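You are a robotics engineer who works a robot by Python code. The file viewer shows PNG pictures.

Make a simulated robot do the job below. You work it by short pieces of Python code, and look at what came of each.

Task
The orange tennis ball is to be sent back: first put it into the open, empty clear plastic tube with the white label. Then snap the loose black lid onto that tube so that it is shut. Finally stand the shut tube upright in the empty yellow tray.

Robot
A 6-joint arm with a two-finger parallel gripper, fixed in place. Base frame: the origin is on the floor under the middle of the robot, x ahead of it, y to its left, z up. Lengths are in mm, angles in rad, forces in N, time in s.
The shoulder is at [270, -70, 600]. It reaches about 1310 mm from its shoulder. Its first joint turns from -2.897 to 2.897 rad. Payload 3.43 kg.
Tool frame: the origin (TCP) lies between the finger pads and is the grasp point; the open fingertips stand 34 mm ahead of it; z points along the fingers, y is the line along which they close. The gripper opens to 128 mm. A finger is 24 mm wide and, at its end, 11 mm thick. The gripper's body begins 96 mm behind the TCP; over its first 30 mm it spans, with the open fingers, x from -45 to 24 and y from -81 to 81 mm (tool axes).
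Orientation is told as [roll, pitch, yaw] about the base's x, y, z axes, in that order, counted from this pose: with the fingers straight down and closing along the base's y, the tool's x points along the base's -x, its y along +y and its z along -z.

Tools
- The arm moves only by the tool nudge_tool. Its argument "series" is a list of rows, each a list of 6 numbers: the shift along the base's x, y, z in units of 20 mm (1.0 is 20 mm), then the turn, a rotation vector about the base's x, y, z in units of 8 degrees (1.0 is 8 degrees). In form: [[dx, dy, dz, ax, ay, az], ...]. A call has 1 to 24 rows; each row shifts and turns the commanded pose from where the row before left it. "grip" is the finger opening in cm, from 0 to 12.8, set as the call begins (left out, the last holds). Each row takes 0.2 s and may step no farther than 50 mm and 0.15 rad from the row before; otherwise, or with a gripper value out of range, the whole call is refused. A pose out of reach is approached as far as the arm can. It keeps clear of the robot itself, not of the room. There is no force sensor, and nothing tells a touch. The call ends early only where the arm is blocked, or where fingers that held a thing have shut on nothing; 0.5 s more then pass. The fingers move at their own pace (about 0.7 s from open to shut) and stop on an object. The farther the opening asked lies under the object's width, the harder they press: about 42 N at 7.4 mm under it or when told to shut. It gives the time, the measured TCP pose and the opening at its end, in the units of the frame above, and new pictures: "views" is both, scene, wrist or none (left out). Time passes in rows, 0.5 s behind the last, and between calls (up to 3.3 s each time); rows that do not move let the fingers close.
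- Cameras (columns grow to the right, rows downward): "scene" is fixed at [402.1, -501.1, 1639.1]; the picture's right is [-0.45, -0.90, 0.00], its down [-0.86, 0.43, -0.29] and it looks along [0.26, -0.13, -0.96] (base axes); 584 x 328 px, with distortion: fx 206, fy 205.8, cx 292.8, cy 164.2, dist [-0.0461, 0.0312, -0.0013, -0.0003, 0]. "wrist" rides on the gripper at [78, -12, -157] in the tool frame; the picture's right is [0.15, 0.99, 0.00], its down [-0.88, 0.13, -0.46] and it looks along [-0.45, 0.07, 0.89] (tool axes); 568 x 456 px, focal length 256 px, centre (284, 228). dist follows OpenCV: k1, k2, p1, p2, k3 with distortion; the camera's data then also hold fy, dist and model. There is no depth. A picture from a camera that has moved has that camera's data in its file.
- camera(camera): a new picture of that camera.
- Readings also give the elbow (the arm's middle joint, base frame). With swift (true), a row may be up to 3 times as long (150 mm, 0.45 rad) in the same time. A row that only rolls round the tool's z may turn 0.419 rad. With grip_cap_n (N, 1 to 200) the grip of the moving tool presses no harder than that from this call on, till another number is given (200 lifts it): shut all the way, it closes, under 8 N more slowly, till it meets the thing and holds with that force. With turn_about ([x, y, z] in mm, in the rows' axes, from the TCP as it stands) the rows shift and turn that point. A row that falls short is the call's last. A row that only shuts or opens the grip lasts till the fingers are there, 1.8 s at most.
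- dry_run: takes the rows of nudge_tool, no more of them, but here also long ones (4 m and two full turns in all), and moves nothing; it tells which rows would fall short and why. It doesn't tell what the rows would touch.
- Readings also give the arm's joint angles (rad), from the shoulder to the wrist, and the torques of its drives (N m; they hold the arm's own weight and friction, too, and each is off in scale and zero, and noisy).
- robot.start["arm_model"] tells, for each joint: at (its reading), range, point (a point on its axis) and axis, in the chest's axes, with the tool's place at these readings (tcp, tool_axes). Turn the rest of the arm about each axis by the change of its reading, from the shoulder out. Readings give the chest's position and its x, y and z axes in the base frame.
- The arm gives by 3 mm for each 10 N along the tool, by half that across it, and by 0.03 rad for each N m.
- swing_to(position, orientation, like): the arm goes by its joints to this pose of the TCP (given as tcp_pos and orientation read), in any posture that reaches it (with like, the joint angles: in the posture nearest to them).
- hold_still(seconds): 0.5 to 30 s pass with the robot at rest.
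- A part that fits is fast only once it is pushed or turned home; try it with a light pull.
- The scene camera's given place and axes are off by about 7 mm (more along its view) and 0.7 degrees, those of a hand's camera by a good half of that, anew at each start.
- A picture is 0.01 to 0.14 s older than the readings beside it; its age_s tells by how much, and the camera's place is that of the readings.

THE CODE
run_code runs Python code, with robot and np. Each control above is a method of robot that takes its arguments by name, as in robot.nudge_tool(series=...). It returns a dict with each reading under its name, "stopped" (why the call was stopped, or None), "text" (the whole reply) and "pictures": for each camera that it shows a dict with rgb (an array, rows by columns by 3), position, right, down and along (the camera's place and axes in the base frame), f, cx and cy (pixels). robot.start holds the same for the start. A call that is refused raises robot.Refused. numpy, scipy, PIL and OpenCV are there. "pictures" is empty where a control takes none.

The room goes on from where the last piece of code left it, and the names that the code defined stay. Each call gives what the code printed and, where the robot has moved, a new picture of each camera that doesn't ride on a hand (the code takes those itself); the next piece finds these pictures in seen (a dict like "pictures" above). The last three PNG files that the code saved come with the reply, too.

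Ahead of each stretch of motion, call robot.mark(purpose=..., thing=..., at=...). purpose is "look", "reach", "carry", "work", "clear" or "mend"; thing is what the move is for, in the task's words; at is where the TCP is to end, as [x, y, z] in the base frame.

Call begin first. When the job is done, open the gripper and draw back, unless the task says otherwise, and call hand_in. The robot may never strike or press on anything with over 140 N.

Request:
begin()

```text
The code runs in /workdir/runs/start0.
time: 0.0
tcp_pos: [822.4, -68.3, 926.4]
orientation: [0.0, 0.0, -0.001]
finger_gap: 127.9
joint angles: [-0.003, 0.028, 0.0, 1.616, 0.0, 1.497, 0.003]
joint torques: [0.1, -21.49, 0.72, -17.77, -0.08, -0.02, -0.12]
elbow: [331.1, -70.8, 1169.4]
chest position: [271.0, -0.1, 597.4]
chest axes: [[1.0, 0.0, -0.0016], [0.0, 1.0, 0.0007], [0.0016, -0.0007, 1.0]]
at 0 s; pictures: scene
```

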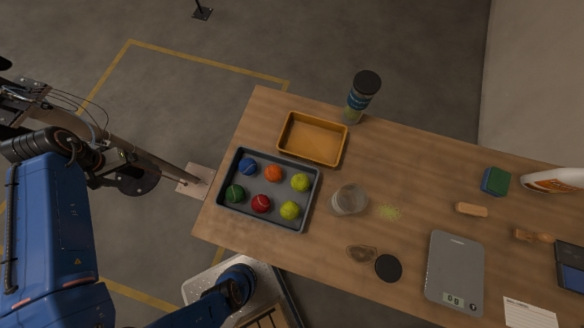

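```python
from PIL import Image
import cv2
print(robot.start.keys())
print(robot.start['text'])
print(robot.start['arm_model'])
s=robot.camera(camera='scene'); w=robot.camera(camera='wrist')
print(s['text']); print(w['text'])
S=s['pictures']['scene']; W=w['pictures']['wrist']
print({k:v for k,v in S.items() if k!='rgb'});print({k:v for k,v in W.items() if k!='rgb'})
Image.fromarray(S['rgb']).resize((1752,984),Image.LANCZOS).save('s.png')
Image.fromarray(S['rgb'][50:300,190:430]).resize((1200,1250),Image.LANCZOS).save('s2.png')
Image.fromarray(W['rgb']).resize((1136,912),Image.LANCZOS).save('w.png')
```

```text
dict_keys(['stopped', 'text', 'time', 'tcp_pos', 'orientation', 'finger_gap', 'joint angles', 'joint torques', 'elbow', 'chest position', 'chest axes', 'pictures', 'arm_model'])
time: 0.0
tcp_pos: [822.4, -68.3, 926.4]
orientation: [0.0, 0.0, -0.001]
finger_gap: 127.9
joint angles: [-0.003, 0.028, 0.0, 1.616, 0.0, 1.497, 0.003]
joint torques: [0.1, -21.49, 0.72, -17.77, -0.08, -0.02, -0.12]
elbow: [331.1, -70.8, 1169.4]
chest position: [271.0, -0.1, 597.4]
chest axes: [[1.0, 0.0, -0.0016], [0.0, 1.0, 0.0007], [0.0016, -0.0007, 1.0]]
{'at': [-0.00349, 0.02845, 0.0, 1.61565, 0.0, 1.49679, 0.00367], 'range': [[-2.86234, 2.86234], [-1.46608, 2.05949], [0.0, 0.0], [0.03491, 2.56563], [-2.86234, 2.86234], [-2.00713, 2.00713], [-3.00197, 3.00197]], 'point': [[-0.7, -69.7, -163.3], [-0.9, -69.6, 1.7], [3.7, -69.4, 173.3], [59.3, -69.0, 572.7], [218.2, -68.4, 606.2], [548.9, -67.2, 582.5], [549.0, -67.3, 512.5]], 'axis': [[0.0016, -0.0007, -1.0], [-0.0035, 1.0, -0.0007], [0.0, 0.0, 0.0], [-0.0035, 1.0, -0.0007], [0.9974, 0.0034, -0.0717], [-0.0035, 1.0, -0.0007], [0.0023, -0.0007, -1.0]], 'slides': [False, False, False, False, False, False, False], 'tcp': [549.5, -67.4, 331.5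], 'tool_axes': [[-1.0, 0.0001, -0.0023], [0.0001, 1.0, -0.0007], [0.0023, -0.0007, -1.0]]}
taken
taken
{'position': array([ 402.1, -501.1, 1639.1]), 'right': array([-0.4456, -0.8952,  0.    ]), 'down': array([-0.8578,  0.427 , -0.2862]), 'along': array([ 0.2562, -0.1275, -0.9582]), 'f': 206.0, 'cx': 292.8, 'cy': 164.2, 'fy': 205.8, 'dist': array([-0.0461,  0.0312, -0.0013, -0.0003,  0.    ]), 'model': 'radial', 'age_s': 0.036}
{'position': array([ 744.7,  -81. , 1084.2]), 'right': array([-0.1471,  0.9891,  0.0016]), 'down': array([0.8811, 0.1303, 0.4547]), 'along': array([ 0.4496,  0.0683, -0.8906]), 'f': 256.2, 'cx': 284.0, 'cy': 228.0, 'age_s': 0.025}
at 0 s; pictures: s.png, s2.png, w.png
```

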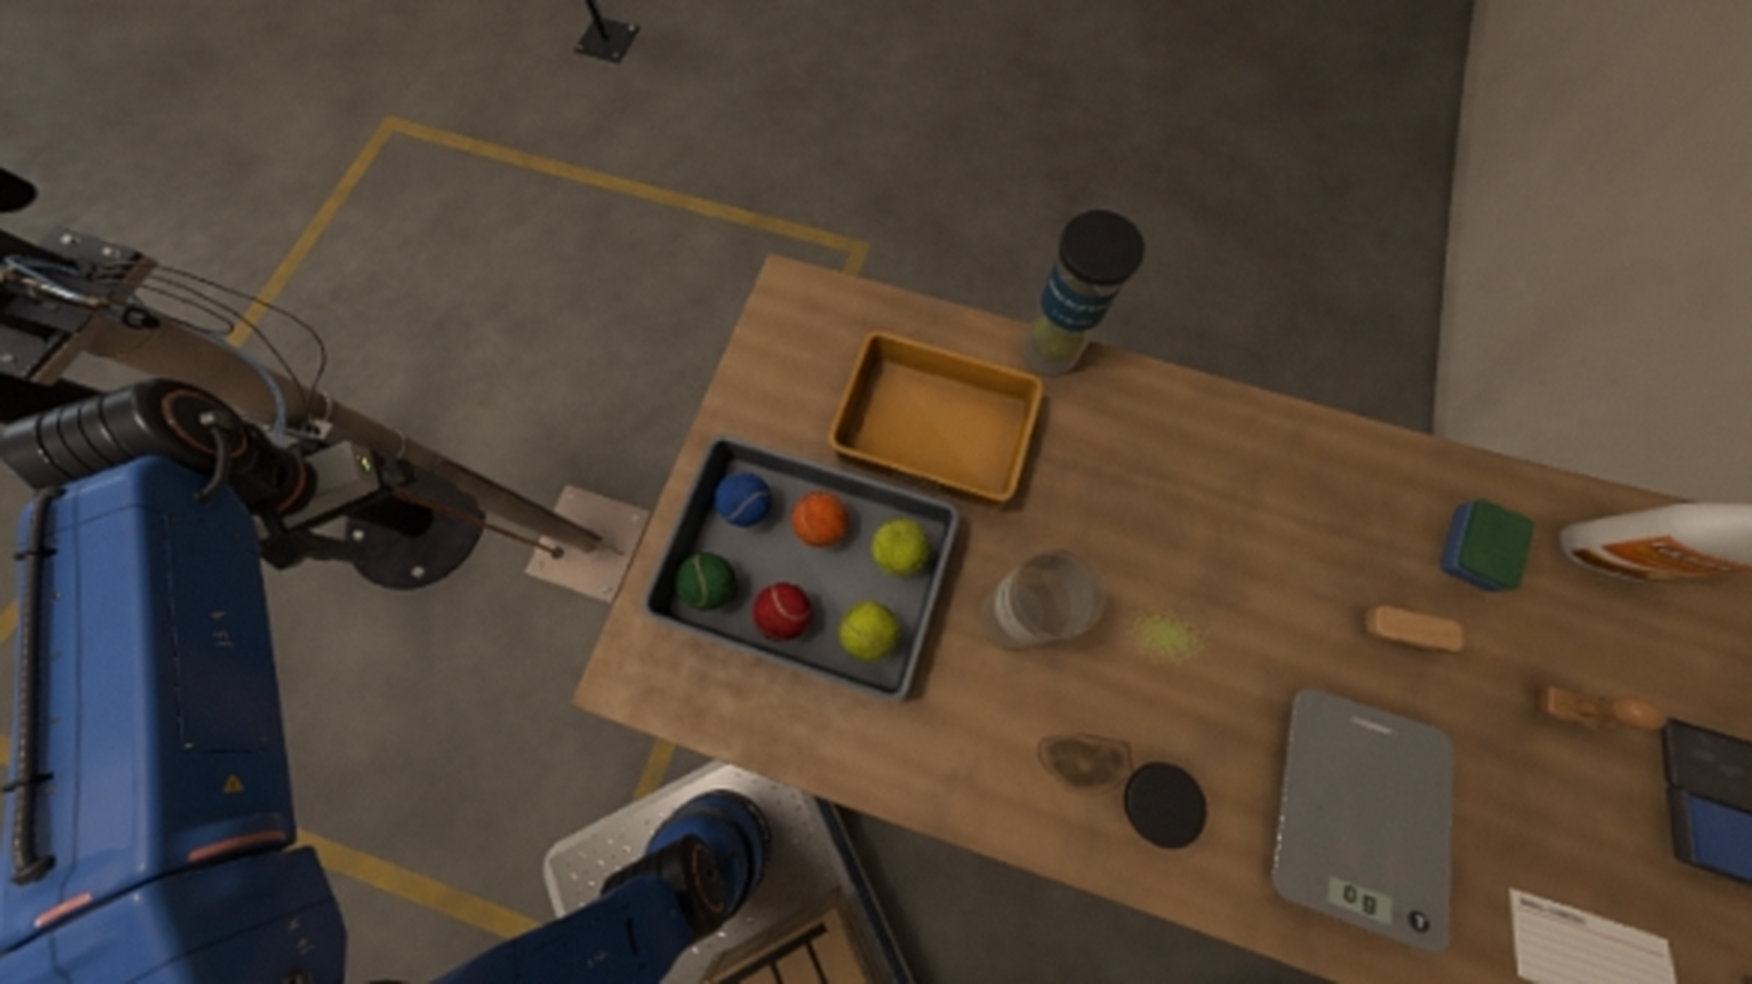

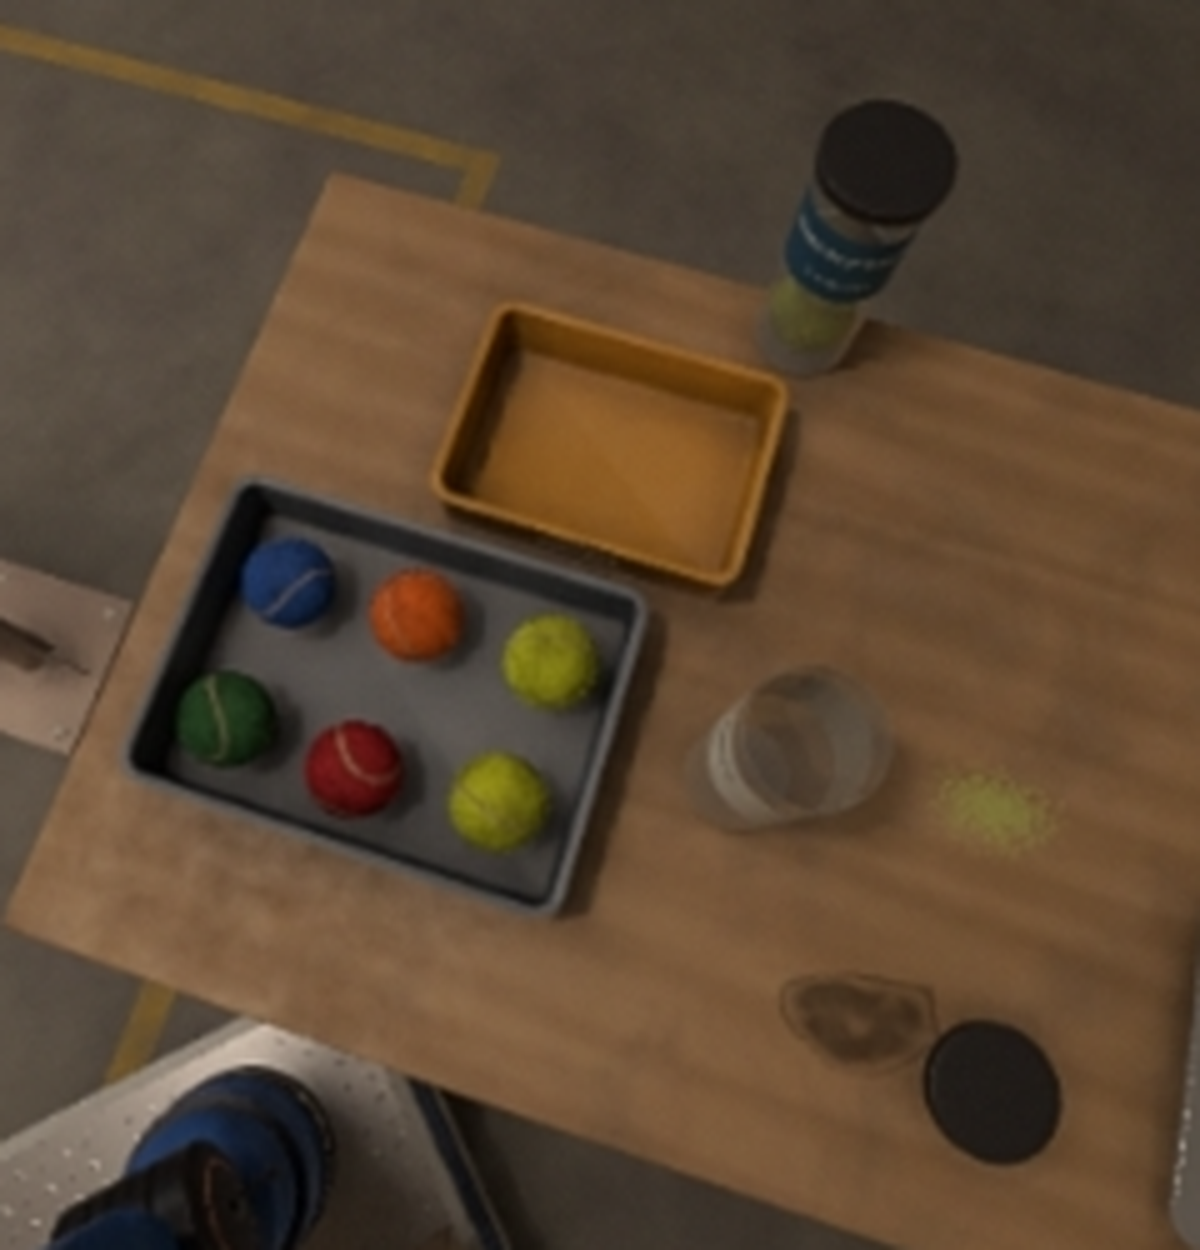

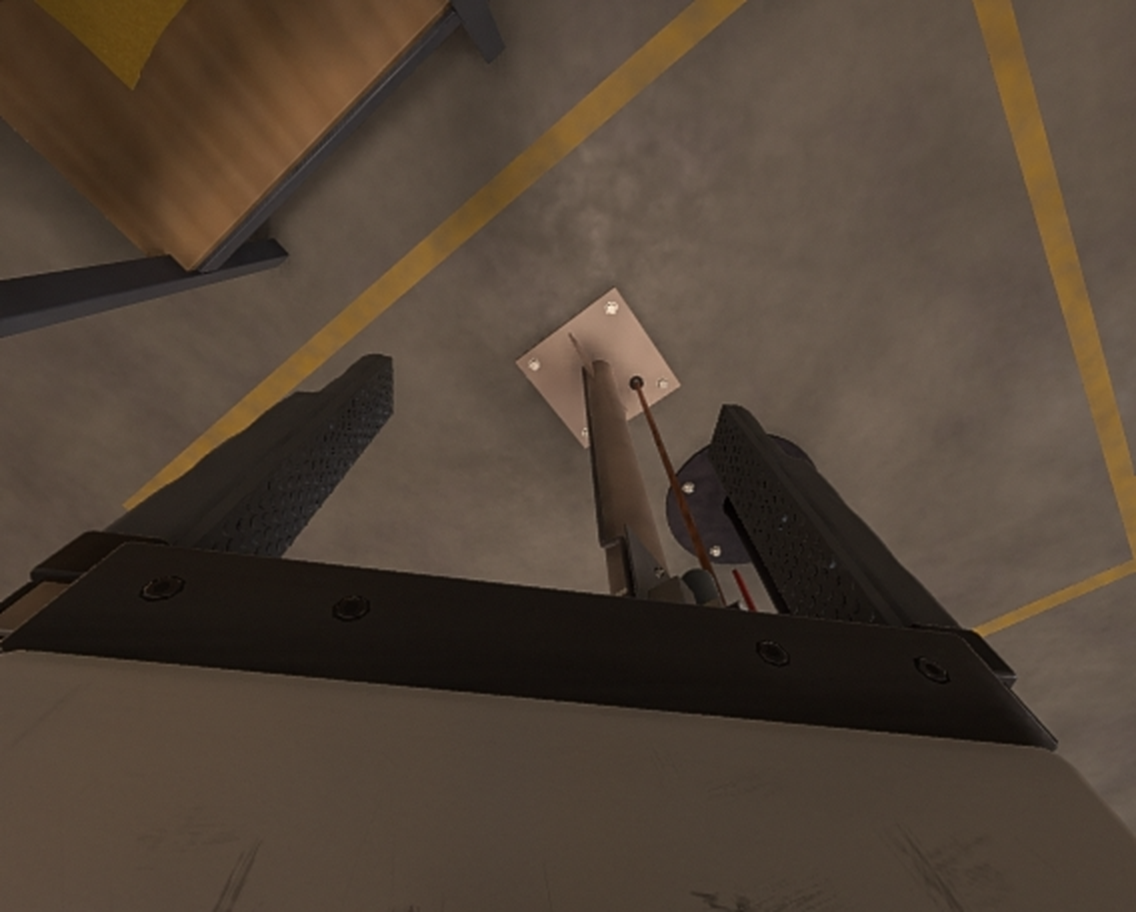

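```python
from scipy.spatial.transform import Rotation as Rot
from scipy.optimize import least_squares
np.set_printoptions(precision=2,suppress=True,linewidth=160)
def Kd(P):
    K=np.array([[P['f'],0,P['cx']],[0,P.get('fy',P['f']),P['cy']],[0,0,1.]])
    return K,np.array(P.get('dist',np.zeros(5)),float)
def Rc(P): return np.array([P['right'],P['down'],P['along']],float)
def ray(P,uv):
    K,d=Kd(P); uv=np.array(uv,float).reshape(-1,1,2)
    n=cv2.undistortPoints(uv,K,d).reshape(-1,2)
    r=np.c_[n,np.ones(len(n))]@Rc(P)
    r/=np.linalg.norm(r,axis=1)[:,None]
    return r.squeeze()
def onz(P,uv,z):
    r=np.atleast_2d(ray(P,uv)); t=(z-P['position'][2])/r[:,2]
    return (P['position']+r*t[:,None]).squeeze()
def proj(P,X):
    K,d=Kd(P); X=np.atleast_2d(np.array(X,float)); c=(X-P['position'])@Rc(P).T
    uv,_=cv2.projectPoints(c,np.zeros(3),np.zeros(3),K,d); return uv.reshape(-1,2).squeeze()
def crop(P,x0,y0,x1,y1,k,name,pts=None,gain=1.0):
    im=np.clip(P['rgb'][y0:y1,x0:x1].astype(float)*gain,0,255).astype(np.uint8)
    im=cv2.resize(im,None,fx=k,fy=k,interpolation=cv2.INTER_CUBIC)
    if pts is not None:
        for p in np.atleast_2d(pts):
            cv2.circle(im,(int(round((p[0]-x0+.5)*k-.5)),int(round((p[1]-y0+.5)*k-.5))),1,(0,255,255),-1)
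    Image.fromarray(im).save(name)
S0=S;W0=W
balls={'or':(273,172.6),'blue':(247.3,166),'y1':(299.7,182),'gr':(234.8,193),'red':(260.5,203),'y2':(289.5,210)}
for z in (750,800,850,900):
    print(z,{k:onz(S,v,z+35)[:2] for k,v in balls.items()})
    print('  lid',onz(S,(388.2,268),z+8),'lid d',np.linalg.norm(onz(S,(374.5,266),z+8)-onz(S,(401.7,270),z+8)),'tube base',onz(S,(340,203),z),'tray',onz(S,(312,139),z+40))
    print('  corners',onz(S,[(256,85),(191,234),(583,170),(445,327)],z))
crop(S,220,140,380,240,8,'a.png',gain=1.4)
crop(S,270,60,400,175,9,'b.png',gain=1.4)
crop(S,0,50,230,230,6,'c.png',gain=1.6)
```

```text
750 {'or': array([ 634.59, -522.21]), 'blue': array([ 710.81, -434.96]), 'y1': array([ 547.22, -605.84]), 'gr': array([ 625.8 , -342.22]), 'red': array([ 540.45, -421.74]), 'y2': array([ 462.15, -515.98])}
  lid [  87.79 -764.14  758.  ] lid d 107.04837785720473 tube base [ 394.27 -722.97  750.  ] tray [ 696.19 -743.31  790.  ]
  corners [[ 1103.22  -639.47   750.  ]
 [  556.95  -107.53   750.  ]
 [   50.02 -1739.82   750.  ]
 [ -171.3   -841.6    750.  ]]
800 {'or': array([ 620.98, -520.97]), 'blue': array([ 692.74, -438.83]), 'y1': array([ 538.72, -599.71]), 'gr': array([ 612.71, -351.52]), 'red': array([ 532.35, -426.38]), 'y2': array([ 458.63, -515.11])}
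  lid [ 105.62 -749.21  808.  ] lid d 100.97367703679807 tube base [ 394.71 -710.49  800.  ] tray [ 678.87 -729.04  840.  ]
  corners [[ 1063.79  -631.69   800.  ]
 [  548.24  -129.66   800.  ]
 [   69.82 -1670.16   800.  ]
 [ -139.06  -822.45   800.  ]]
850 {'or': array([ 607.37, -519.74]), 'blue': array([ 674.66, -442.71]), 'y1': array([ 530.23, -593.58]), 'gr': array([ 599.61, -360.82]), 'red': array([ 524.25, -431.03]), 'y2': array([ 455.12, -514.24])}
  lid [ 123.46 -734.29  858.  ] lid d 94.89897621639157 tube base [ 395.15 -698.01  850.  ] tray [ 661.55 -714.78  890.  ]
  corners [[ 1024.36  -623.9    850.  ]
 [  539.53  -151.8    850.  ]
 [   89.62 -1600.5    850.  ]
 [ -106.81  -803.3    850.  ]]
900 {'or': array([ 593.76, -518.5 ]), 'blue': array([ 656.59, -446.58]), 'y1': array([ 521.73, -587.45]), 'gr': array([ 586.52, -370.12]), 'red': array([ 516.15, -435.68]), 'y2': array([ 451.6 , -513.37])}
  lid [ 141.3  -719.36  908.  ] lid d 88.82427539598486 tube base [ 395.59 -685.54  900.  ] tray [ 644.23 -700.52  940.  ]
  corners [[  984.93  -616.12   900.  ]
 [  530.83  -173.93   900.  ]
 [  109.42 -1530.84   900.  ]
 [  -74.56  -784.15   900.  ]]
at 0 s; pictures: a.png, b.png, c.png
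```

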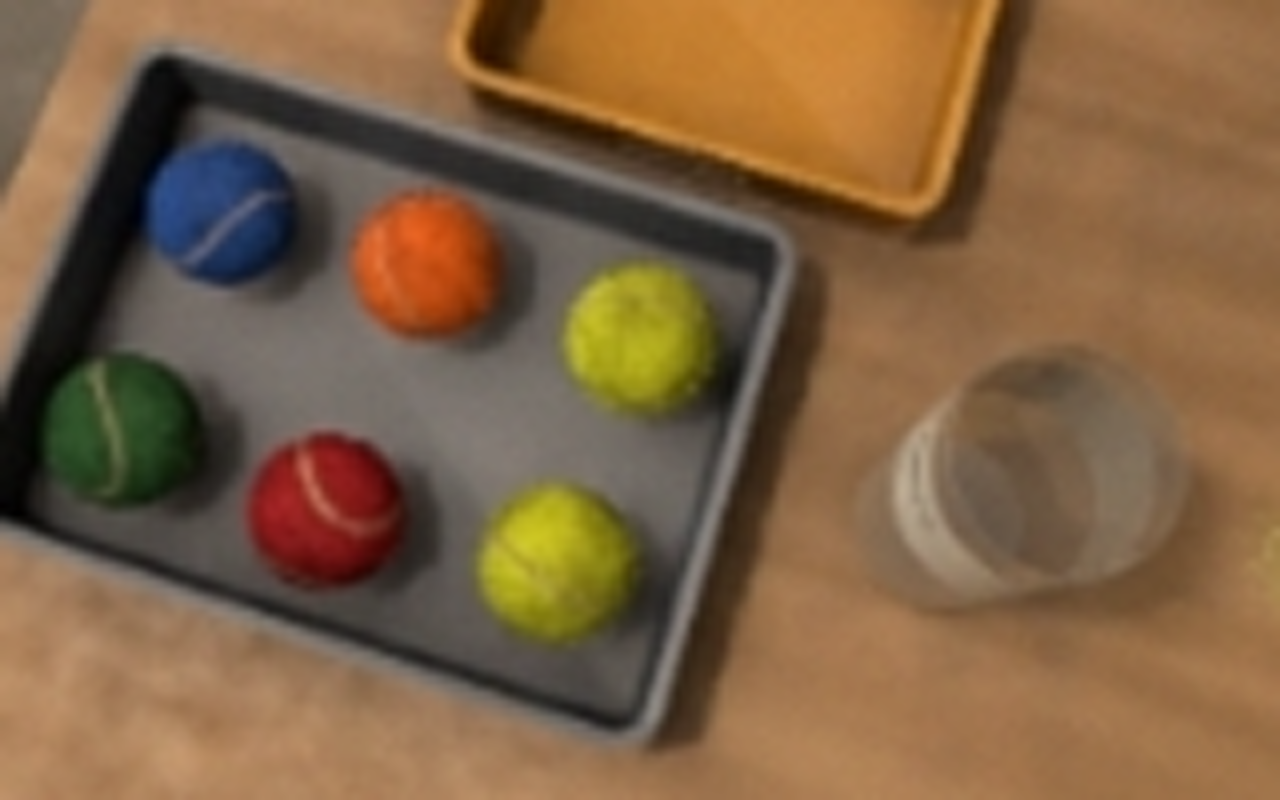

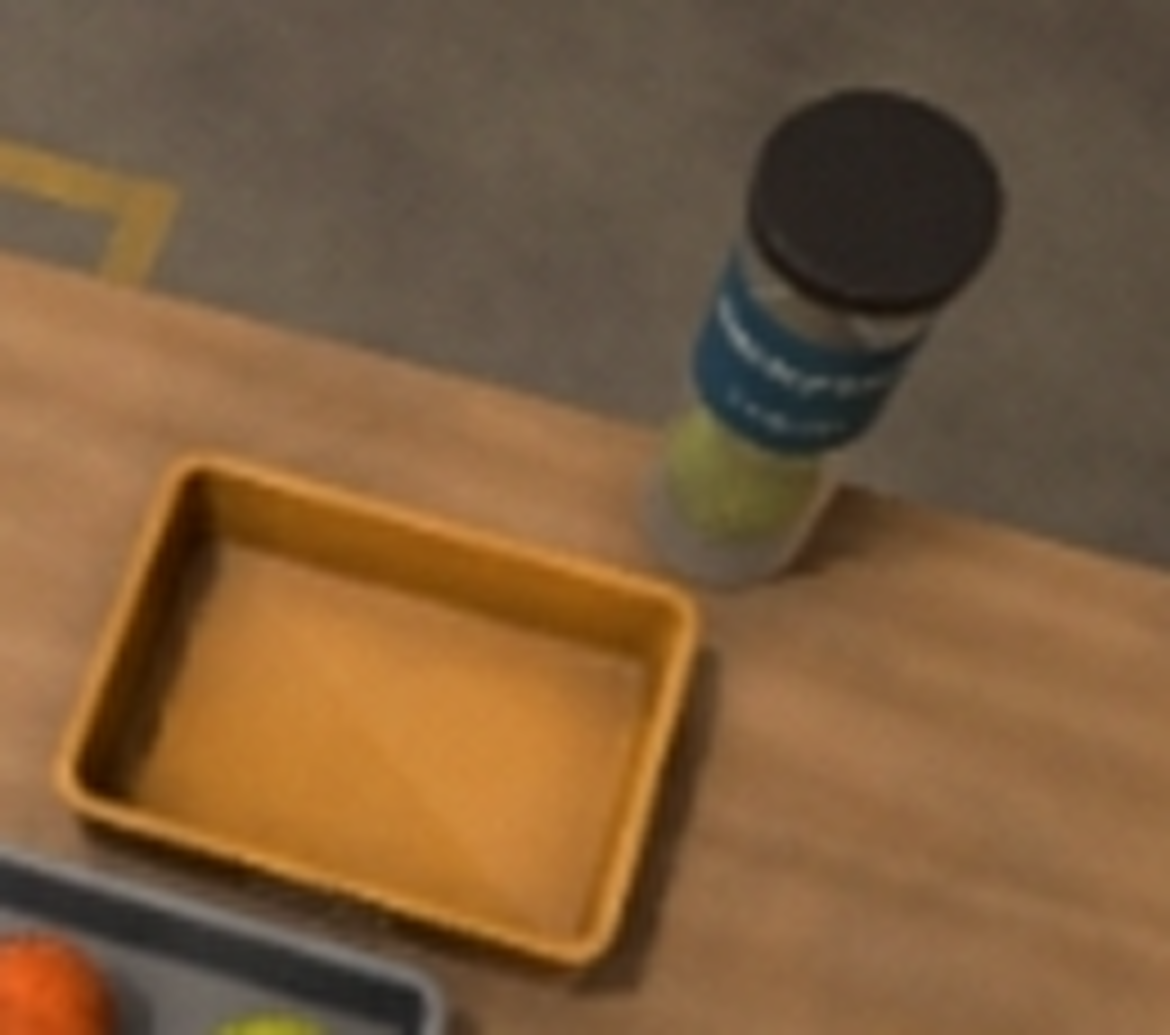

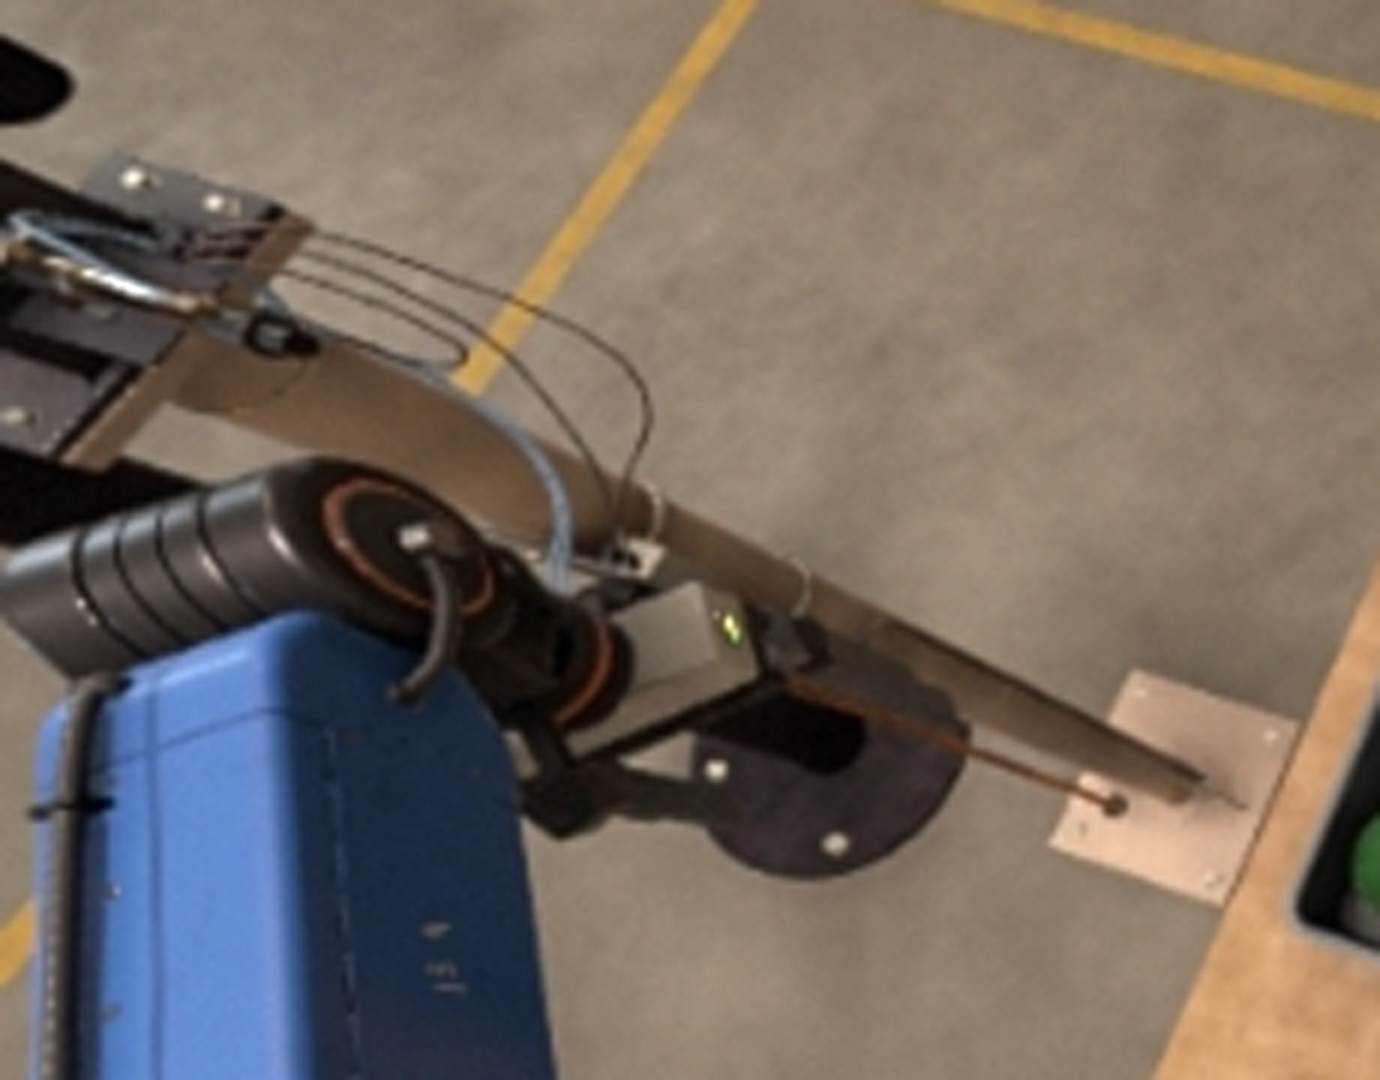

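```python
AM=robot.start['arm_model']; CP=np.array(robot.start['chest position']); CA=np.array(robot.start['chest axes'])
R0=np.diag([-1.,1,-1])
def Rori(o): return Rot.from_euler('xyz',o).as_matrix()@R0
def ori(R): return Rot.from_matrix(R@R0.T).as_euler('xyz')
def Ryt(yaw,tilt): # deg; tilt>0: fingers point outward along the yaw direction
    return Rori([0,-np.radians(tilt),np.radians(yaw)])
def fk(q,allp=False):
    R=np.eye(3);t=np.zeros(3);pts=[]
    for i in range(7):
        a=np.array(AM['axis'][i]);p=np.array(AM['point'][i])
        pts.append(CP+CA.T@(R@p+t))
        if np.linalg.norm(a)<.5: continue
        Ri=Rot.from_rotvec(a/np.linalg.norm(a)*(q[i]-AM['at'][i])).as_matrix()
        t=R@(p-Ri@p)+t;R=R@Ri
    p=CP+CA.T@(R@np.array(AM['tcp'])+t); Rt=CA.T@R@np.array(AM['tool_axes']).T
    return (p,Rt,np.array(pts)) if allp else (p,Rt)
def ik(p,R,q0=(1.2,.3,0,1.,0,1.7,0)):
    idx=[0,1,3,4,5,6]
    def f(x):
        q=np.zeros(7);q[idx]=x;pp,RR=fk(q)
        return np.r_[(pp-p)/300,Rot.from_matrix(RR@R.T).as_rotvec()]
    r=least_squares(f,np.array(q0)[idx]);q=np.zeros(7);q[idx]=r.x
    return q,round(float(np.linalg.norm(r.fun)),4)
print(fk(robot.start['joint angles']))
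for nm,p,yaw in [('ball',(594,-518,950),-70),('ball up',(594,-518,1100),-70),('tube',(395,-686,1135),-78),('tube',(395,-686,1190),-78),('lid',(141,-719,935),-100),('lid up',(141,-719,1170),-100),('tray',(644,-700,1090),-60),('tray up',(644,-700,1180),-60)]:
    for t in (0,10,20,30):
        print(nm,p,t,*ik(np.array(p),Ryt(yaw,t)))
print('post',onz(S0,(198,181),0),onz(W0,(299,186),0))
print('legs',onz(W0,[(140,125),(247,27)],0))
# tube fit from the scene picture
def circ(c,r,n=60):
    a=np.linspace(0,2*np.pi,n,endpoint=False);return np.c_[c[0]+r*np.cos(a),c[1]+r*np.sin(a),np.full(n,c[2])]
for z in (1080,1100,1120): print(z,onz(S0,(352.3,197.8),z),np.linalg.norm(onz(S0,(352.3,182.7),z)-onz(S0,(352.3,213),z)))
print(onz(S0,(337.8,204),900))
```

```text
(array([820.75, -68.  , 928.05]), array([[-1., -0.,  0.],
       [-0.,  1., -0.],
       [-0., -0., -1.]]))
ball (594, -518, 950) 0 [0.95 0.03 0.   1.56 0.   1.54 0.28] 0.0
ball (594, -518, 950) 10 [ 0.92 -0.04  0.    1.65 -0.05  1.36  0.31] 0.0
ball (594, -518, 950) 20 [ 0.9  -0.11  0.    1.75 -0.12  1.18  0.35] 0.0
ball (594, -518, 950) 30 [ 0.87 -0.18  0.    1.84 -0.21  0.99  0.43] 0.0
ball up (594, -518, 1100) 0 [0.95 0.1  0.   1.17 0.   1.87 0.28] 0.0
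ball up (594, -518, 1100) 10 [ 0.92  0.02  0.    1.28 -0.05  1.68  0.29] 0.0
ball up (594, -518, 1100) 20 [ 0.9  -0.06  0.    1.39 -0.11  1.49  0.32] 0.0
ball up (594, -518, 1100) 30 [ 0.87 -0.14  0.    1.5  -0.18  1.29  0.36] 0.0
tube (395, -686, 1135) 0 [ 1.37  0.29  0.    0.83  0.    2.02 -0.01] 0.0
tube (395, -686, 1135) 10 [ 1.37  0.19  0.    0.98  0.    1.79 -0.01] 0.0
tube (395, -686, 1135) 20 [ 1.37  0.09  0.    1.13  0.    1.56 -0.01] 0.0
tube (395, -686, 1135) 30 [ 1.37  0.01  0.    1.28  0.01  1.33 -0.01] 0.0
tube (395, -686, 1190) 0 [ 1.37  0.42  0.    0.48  0.    2.24 -0.01] 0.0
tube (395, -686, 1190) 10 [ 1.37  0.27  0.    0.73  0.    1.96 -0.01] 0.0
tube (395, -686, 1190) 20 [ 1.37  0.16  0.    0.93  0.    1.71 -0.01] 0.0
tube (395, -686, 1190) 30 [ 1.37  0.05  0.    1.1   0.01  1.47 -0.01] 0.0
lid (141, -719, 935) 0 [ 1.77  0.23  0.    1.35  0.    1.56 -0.02] 0.0
lid (141, -719, 935) 10 [ 1.77  0.15  0.    1.47  0.    1.35 -0.02] 0.0
lid (141, -719, 935) 20 [ 1.77  0.07  0.    1.58  0.01  1.14 -0.03] 0.0
lid (141, -719, 935) 30 [ 1.77  0.    0.    1.7   0.02  0.92 -0.03] 0.0
lid up (141, -719, 1170) 0 [ 1.77  0.48  0.    0.42  0.    2.23 -0.02] 0.0
lid up (141, -719, 1170) 10 [ 1.77  0.32  0.    0.71  0.    1.94 -0.02] 0.0
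lid up (141, -719, 1170) 20 [ 1.77  0.2   0.    0.91  0.01  1.68 -0.02] 0.0
lid up (141, -719, 1170) 30 [ 1.77  0.1   0.    1.09  0.01  1.43 -0.03] 0.0
tray (644, -700, 1090) 0 [1.04 0.52 0.   0.57 0.   2.05 0.01] 0.0
tray (644, -700, 1090) 10 [ 1.03  0.38  0.    0.81 -0.    1.78  0.01] 0.0
tray (644, -700, 1090) 20 [ 1.03  0.27  0.    1.01 -0.    1.52  0.01] 0.0
tray (644, -700, 1090) 30 [ 1.03  0.17  0.    1.18 -0.01  1.27  0.01] 0.0
tray up (644, -700, 1180) 0 [1.04 0.63 0.   0.17 0.   2.27 0.01] 0.1298
tray up (644, -700, 1180) 10 [ 1.03  0.61  0.    0.17 -0.    2.16  0.01] 0.038
tray up (644, -700, 1180) 20 [ 1.03  0.4   0.    0.58 -0.    1.81  0.01] 0.0
tray up (644, -700, 1180) 30 [ 1.03  0.26  0.    0.85 -0.01  1.51  0.01] 0.0
post [1056.73   38.59    0.  ] [1077.86   36.79    0.  ]
legs [[ 924.39 -625.99    0.  ]
 [ 553.15 -234.62    0.  ]]
1080 [ 394.24 -677.6  1080.  ] 82.44119458421706
1100 [ 394.52 -671.29 1100.  ] 79.49212663271581
1120 [ 394.8  -664.97 1120.  ] 76.54305868121457
[ 396.05 -676.76  900.  ]
at 0 s; pictures: none, as the robot has not moved
```

```python
from scipy.spatial.transform import Slerp
from scipy.special import comb
cmd={'p':np.array(robot.start['tcp_pos'],float),'R':Rori(robot.start['orientation'])}
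LOG=[]
def plan(ctrl,R1=None,vmax=40.,wmax=0.13,nmin=2,rot=(0,1)):
    P=np.array([cmd['p']]+[np.array(c,float) for c in ctrl]);n=len(P)-1
    R1=cmd['R'] if R1 is None else R1
    u=np.linspace(0,1,600)
    B=sum(comb(n,i)*((1-u)**(n-i)*u**i)[:,None]*P[i] for i in range(n+1))
    L=np.r_[0,np.cumsum(np.linalg.norm(np.diff(B,axis=0),axis=1))]
    rv=Rot.from_matrix(R1@cmd['R'].T).as_rotvec()
    for N in range(nmin,73):
        k=np.arange(N)+.5;v=np.minimum(1,np.minimum(k,N-k)/2.2);s=np.r_[0,np.cumsum(v)]/v.sum()
        X=np.c_[[np.interp(s*L[-1],L,B[:,j]) for j in range(3)]].T
        sr=np.clip((s-rot[0])/(rot[1]-rot[0]),0,1)
        d=np.diff(X,axis=0);w=np.diff(sr)[:,None]*rv
        if np.linalg.norm(d,axis=1).max()<=vmax and np.linalg.norm(w,axis=1).max()<=wmax:break
    return np.c_[d/20,w/np.radians(8)],X,R1
def report(r):
    p=np.array(r['tcp_pos']);Rm=Rori(r['orientation'])
    print('t',r['time'],'stopped',r['stopped'],'tcp',p,'err',p-cmd['p'],'roterr deg',np.degrees(Rot.from_matrix(Rm@cmd['R'].T).as_rotvec()),'gap',r['finger_gap'])
    print('   q',r['joint angles'],'tau',r['joint torques'])
def go(ctrl,R1=None,views='wrist',grip=None,cap=None,pre=0,**kw):
    rows,X,R1=plan(ctrl,R1,**kw)
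    rows=np.r_[np.zeros((pre,6)),rows]
    assert len(rows)<=24,len(rows)
    a=dict(series=rows.tolist(),views=views)
    if grip is not None:a['grip']=grip
    if cap is not None:a['grip_cap_n']=cap
    r=robot.nudge_tool(**a);cmd['p']=X[-1];cmd['R']=R1;LOG.append(r);report(r);return r
def dry(ctrl,R1=None,**kw):
    rows,X,R1=plan(ctrl,R1,**kw);print(len(rows),'rows');print(X.round(0).tolist());print(robot.dry_run(series=rows.tolist())['text'])
def show(r,name='w.png',k=2,gain=1.3,pts=None):
    crop(r['pictures']['wrist'],0,0,568,456,k,name,pts,gain)
c=[(790,-190,1090),(660,-370,1110),(582,-484,1085)]
dry(c,Ryt(-70,15))
robot.mark(purpose='reach',thing='orange tennis ball',at=[594,-518,950])
r1=go(c,Ryt(-70,15));show(r1)
```

```text
16 rows
[[822.0, -68.0, 926.0], [821.0, -74.0, 933.0], [816.0, -90.0, 953.0], [806.0, -116.0, 980.0], [794.0, -143.0, 1005.0], [780.0, -172.0, 1026.0], [765.0, -202.0, 1044.0], [747.0, -233.0, 1059.0], [728.0, -264.0, 1072.0], [709.0, -296.0, 1081.0], [688.0, -328.0, 1088.0], [667.0, -360.0, 1092.0], [645.0, -392.0, 1094.0], [623.0, -424.0, 1093.0], [602.0, -455.0, 1090.0], [587.0, -477.0, 1086.0], [582.0, -484.0, 1085.0]]
every row is in reach
t 4.3 stopped None tcp [ 580.5 -481.7 1088.6] err [-1.5  2.3  3.6] roterr deg [ 0.15  0.05 -0.02] gap 127.9
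   q [0.885, -0.098, 0.0, 1.431, -0.084, 1.56, 0.326] tau [0.82, -14.2, 0.59, -17.2, -0.13, -0.29, -0.06]
at 4 s; pictures: scene, w.png
```

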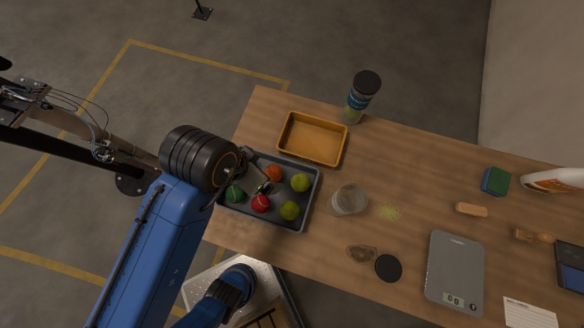

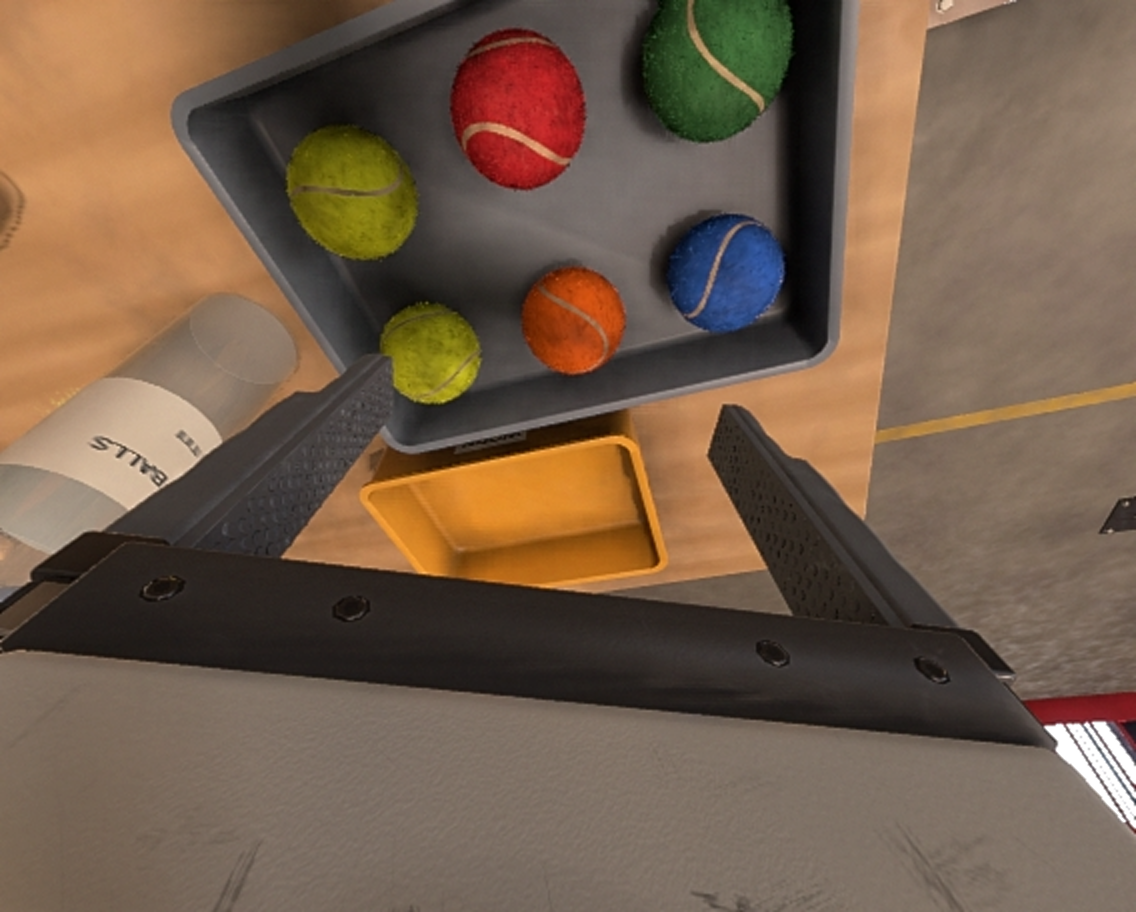

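```python
from scipy.ndimage import map_coordinates, gaussian_filter1d
W1=robot.camera(camera='wrist')['pictures']['wrist']
print(W1['position'],r1['pictures']['wrist']['position'],np.abs(W1['rgb'].astype(float)-r1['pictures']['wrist']['rgb']).mean())
def samp(P,uv):
    uv=np.array(uv);im=P['rgb'].astype(float)
    return np.stack([map_coordinates(im[...,c],[uv[...,1],uv[...,0]],order=1,mode='nearest') for c in range(3)],-1)
def fitball(P,uv,rp):
    a=ray(P,uv);th=np.arccos(a@ray(P,(uv[0]+rp,uv[1])))
    for it,wd in enumerate((.25,.15,.15)):
        e1=np.cross(a,[1,0,0]);e1/=np.linalg.norm(e1);e2=np.cross(a,e1);E=[]
        ts=th*np.linspace(1-wd,1+wd,61)
        for ph in np.linspace(0,2*np.pi,60,endpoint=False):
            D=np.cos(ts)[:,None]*a+np.sin(ts)[:,None]*(np.cos(ph)*e1+np.sin(ph)*e2)
            c=samp(P,proj(P,P['position']+D*100));g=np.linalg.norm(gaussian_filter1d(c,3,axis=0,order=1,mode='nearest'),axis=1)
            E.append(D[g.argmax()])
        E=np.array(E)
        def f(x):
            b=a+x[0]*e1+x[1]*e2;b/=np.linalg.norm(b);return (np.arccos(E@b)-x[2])*P['f']
        x=least_squares(f,[0,0,th],loss='cauchy',f_scale=.4).x
        a=a+x[0]*e1+x[1]*e2;a/=np.linalg.norm(a);th=x[2]
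    return a,th
def tri(os,ds):
    A=sum(np.eye(3)-np.outer(d,d) for d in ds);b=sum((np.eye(3)-np.outer(d,d))@o for o,d in zip(os,ds));X=np.linalg.solve(A,b)
    return X,[round(float(np.linalg.norm(np.cross(X-o,d))),1) for o,d in zip(os,ds)]
wb={'or':(287,160,26),'blue':(363,136,29),'y1':(215,176,25),'red':(259,55,33),'y2':(176,96,32)}
BS={};B1={}
for k,v in wb.items():
    a,th=B1[k]=fitball(W1,v[:2],v[2]);b,tb=BS[k]=fitball(S0,balls[k],9.6)
    X,e=tri([W1['position'],S0['position']],[a,b])
    print(k,X,e,'diam w',round(2*np.sin(th)*np.linalg.norm(X-W1['position']),1),'s',round(2*np.sin(tb)*np.linalg.norm(X-S0['position']),1),'if 66:',W1['position']+a*33/np.sin(th))
print({k:v for k,v in W1.items() if k!='rgb'})
def tool2w(r,X): return np.array(r['tcp_pos'])+np.array(X,float)@Rori(r['orientation']).T
pts=proj(W1,tool2w(r1,[(x,y,z) for x in(-12,12) for y in (-64,64,-75,75) for z in (34,0,-34)]))
crop(W1,100,140,450,330,4,'a.png',pts,1.8)
```

```text
[ 529.4 -377.5 1220. ] [ 529.4 -377.5 1220. ] 1.7421649781731323
or [ 596.04 -516.64  920.7 ] [1.3, 1.3] diam w 65.0 s 63.4 if 66: [ 595.87 -518.69  915.64]
blue [ 659.82 -446.31  920.49] [1.6, 1.6] diam w 65.0 s 66.9 if 66: [ 660.28 -447.67  915.46]
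y1 [ 524.16 -588.84  915.29] [1.6, 1.6] diam w 66.6 s 64.0 if 66: [ 522.75 -586.44  917.72]
red [ 518.22 -433.03  916.66] [0.3, 0.3] diam w 66.0 s 67.3 if 66: [ 518.43 -433.16  916.77]
y2 [ 454.4  -511.64  916.69] [0.6, 0.6] diam w 66.0 s 61.7 if 66: [ 453.97 -511.28  916.69]
{'position': array([ 529.4, -377.5, 1220. ]), 'right': array([ 0.88,  0.47, -0.04]), 'down': array([ 0.37, -0.64,  0.67]), 'along': array([ 0.29, -0.6 , -0.74]), 'f': 256.2, 'cx': 284.0, 'cy': 228.0, 'age_s': 0.033}
at 4 s; pictures: a.png
```

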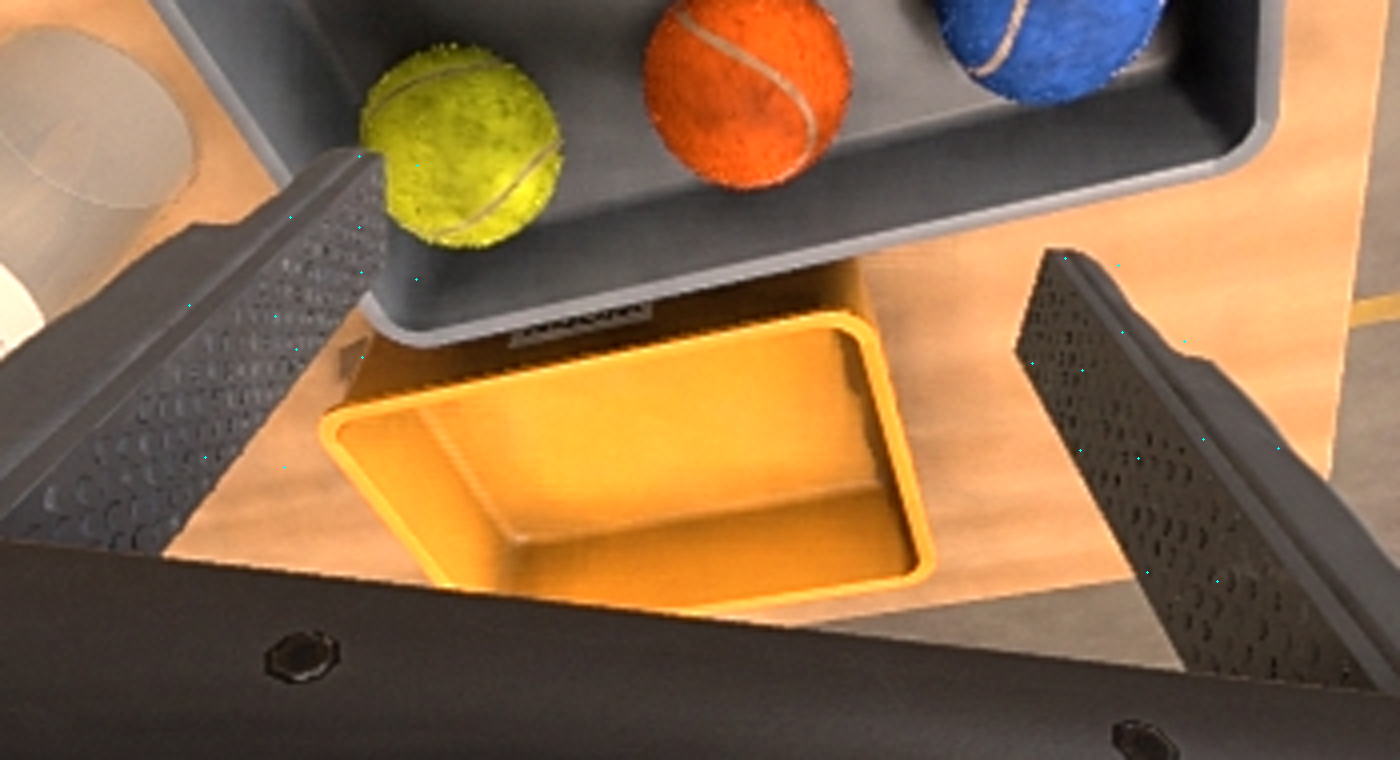

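```python
def t2(uw,us,W=W1): return tri([W['position'],S0['position']],[ray(W,uw),ray(S0,us)])
def cw(x,y,x0=100,y0=140,k=4): return (x0+(x+.5)/k-.5,y0+(y+.5)/k-.5)
print('grey y1 corner',t2(cw(410,335),cw(782,240,220,140,8)))
print('grey blue corner',t2(cw(1252,148),cw(155,50,220,140,8)))
print('grey y2 corner',t2((90,54),cw(648,732,220,140,8)))
print('yel a',t2(cw(328,425),cw(592,955,270,60,9)))
print('yel b',t2(cw(858,322),cw(66,788,270,60,9)))
print('yel c',t2(cw(925,570),cw(186,463,270,60,9)))
print('yel floor',t2(cw(515,542),cw(647,662,270,60,9)))
print('tube base',t2((122,169),(337.8,204)))
crop(W1,165,165,215,225,16,'a.png',None,2.2)
crop(W1,340,190,390,250,16,'b.png',None,2.2)
crop(W1,0,130,170,310,6,'c.png',None,1.4)
```

```text
grey y1 corner (array([ 532.7 , -663.67,  933.18]), [1.5, 1.5])
grey blue corner (array([ 738.55, -450.26,  938.18]), [1.8, 1.8])
grey y2 corner (array([ 371.8 , -513.32,  922.14]), [3.6, 3.6])
yel a (array([ 516.82, -728.16,  933.87]), [1.2, 1.2])
yel b (array([ 673.12, -571.9 ,  935.66]), [1.3, 1.3])
yel c (array([ 784.18, -683.08,  933.69]), [3.8, 3.8])
yel floor (array([ 629.4 , -835.66,  880.02]), [5.2, 5.2])
tube base (array([ 392.36, -681.74,  869.41]), [4.1, 4.1])
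at 4 s; pictures: a.png, b.png, c.png
```

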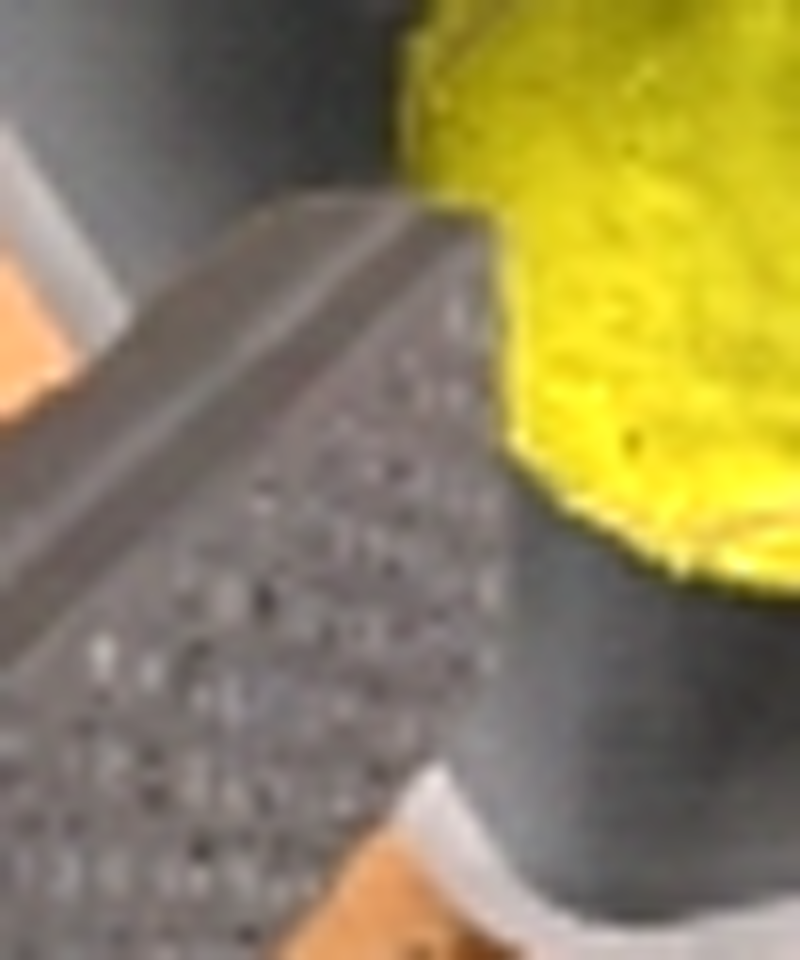

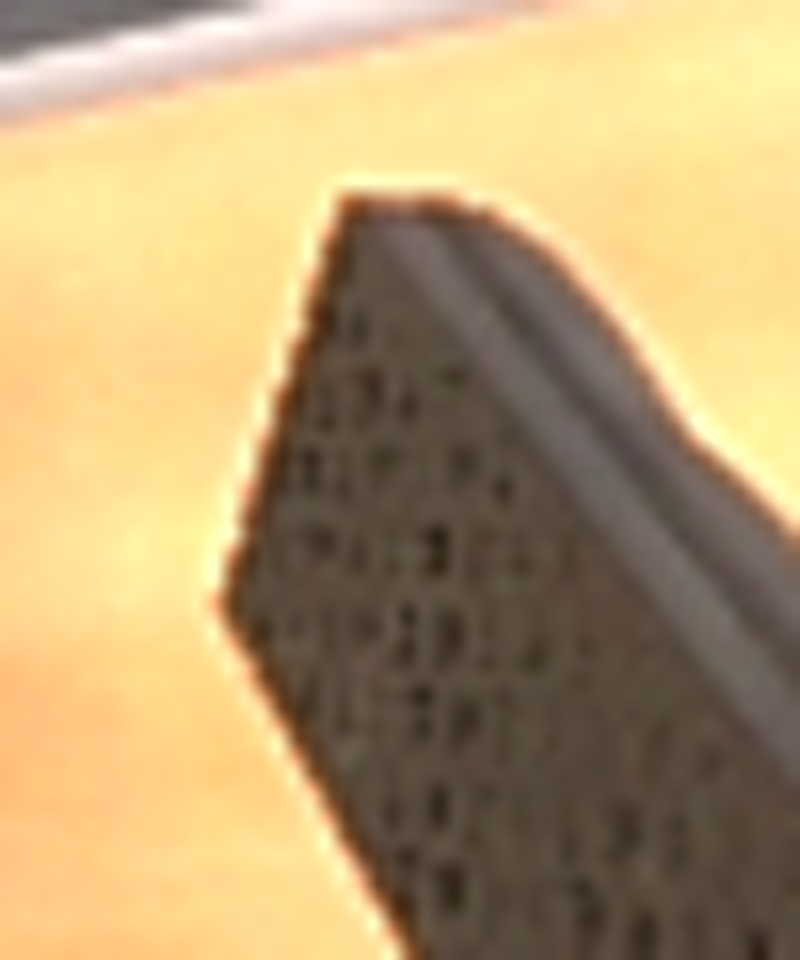

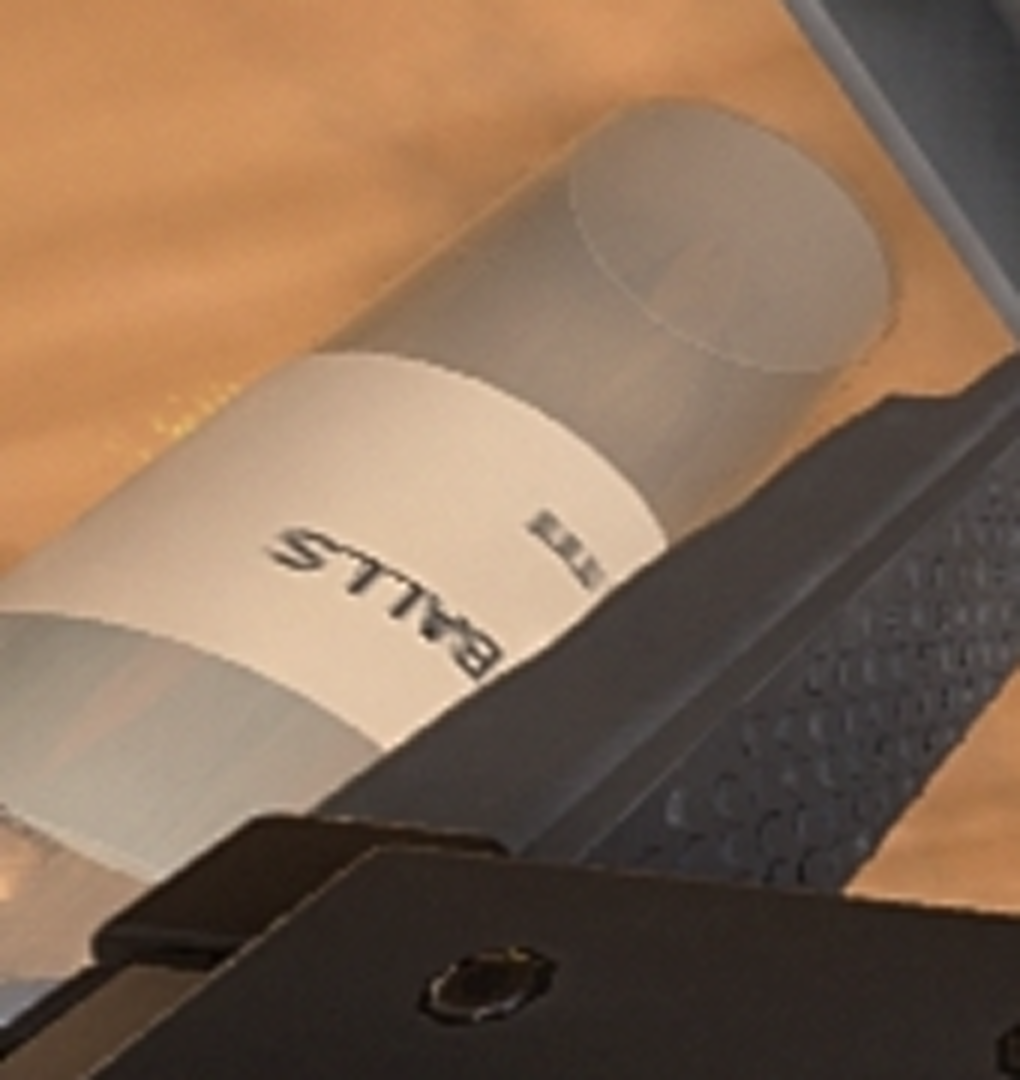

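```python
Rb=Ryt(-72,15);ball=np.array([600,-517,917.]);off=np.array([-1.5,2.3,3.6])
r2=go([ball-Rb[:,2]*82-off],Rb,grip=8.8,vmax=30);show(r2)
W2=r2['pictures']['wrist']
```

```text
t 6.0 stopped None tcp [ 594.7 -499.   995.7] err [-0.24  0.12  3.09] roterr deg [-0.04  0.28  0.31] gap 88.1
   q [0.878, -0.096, 0.0, 1.623, -0.101, 1.37, 0.38] tau [0.57, -15.7, 0.69, -18.43, -0.18, -0.35, -0.09]
at 6 s; pictures: scene, w.png
```

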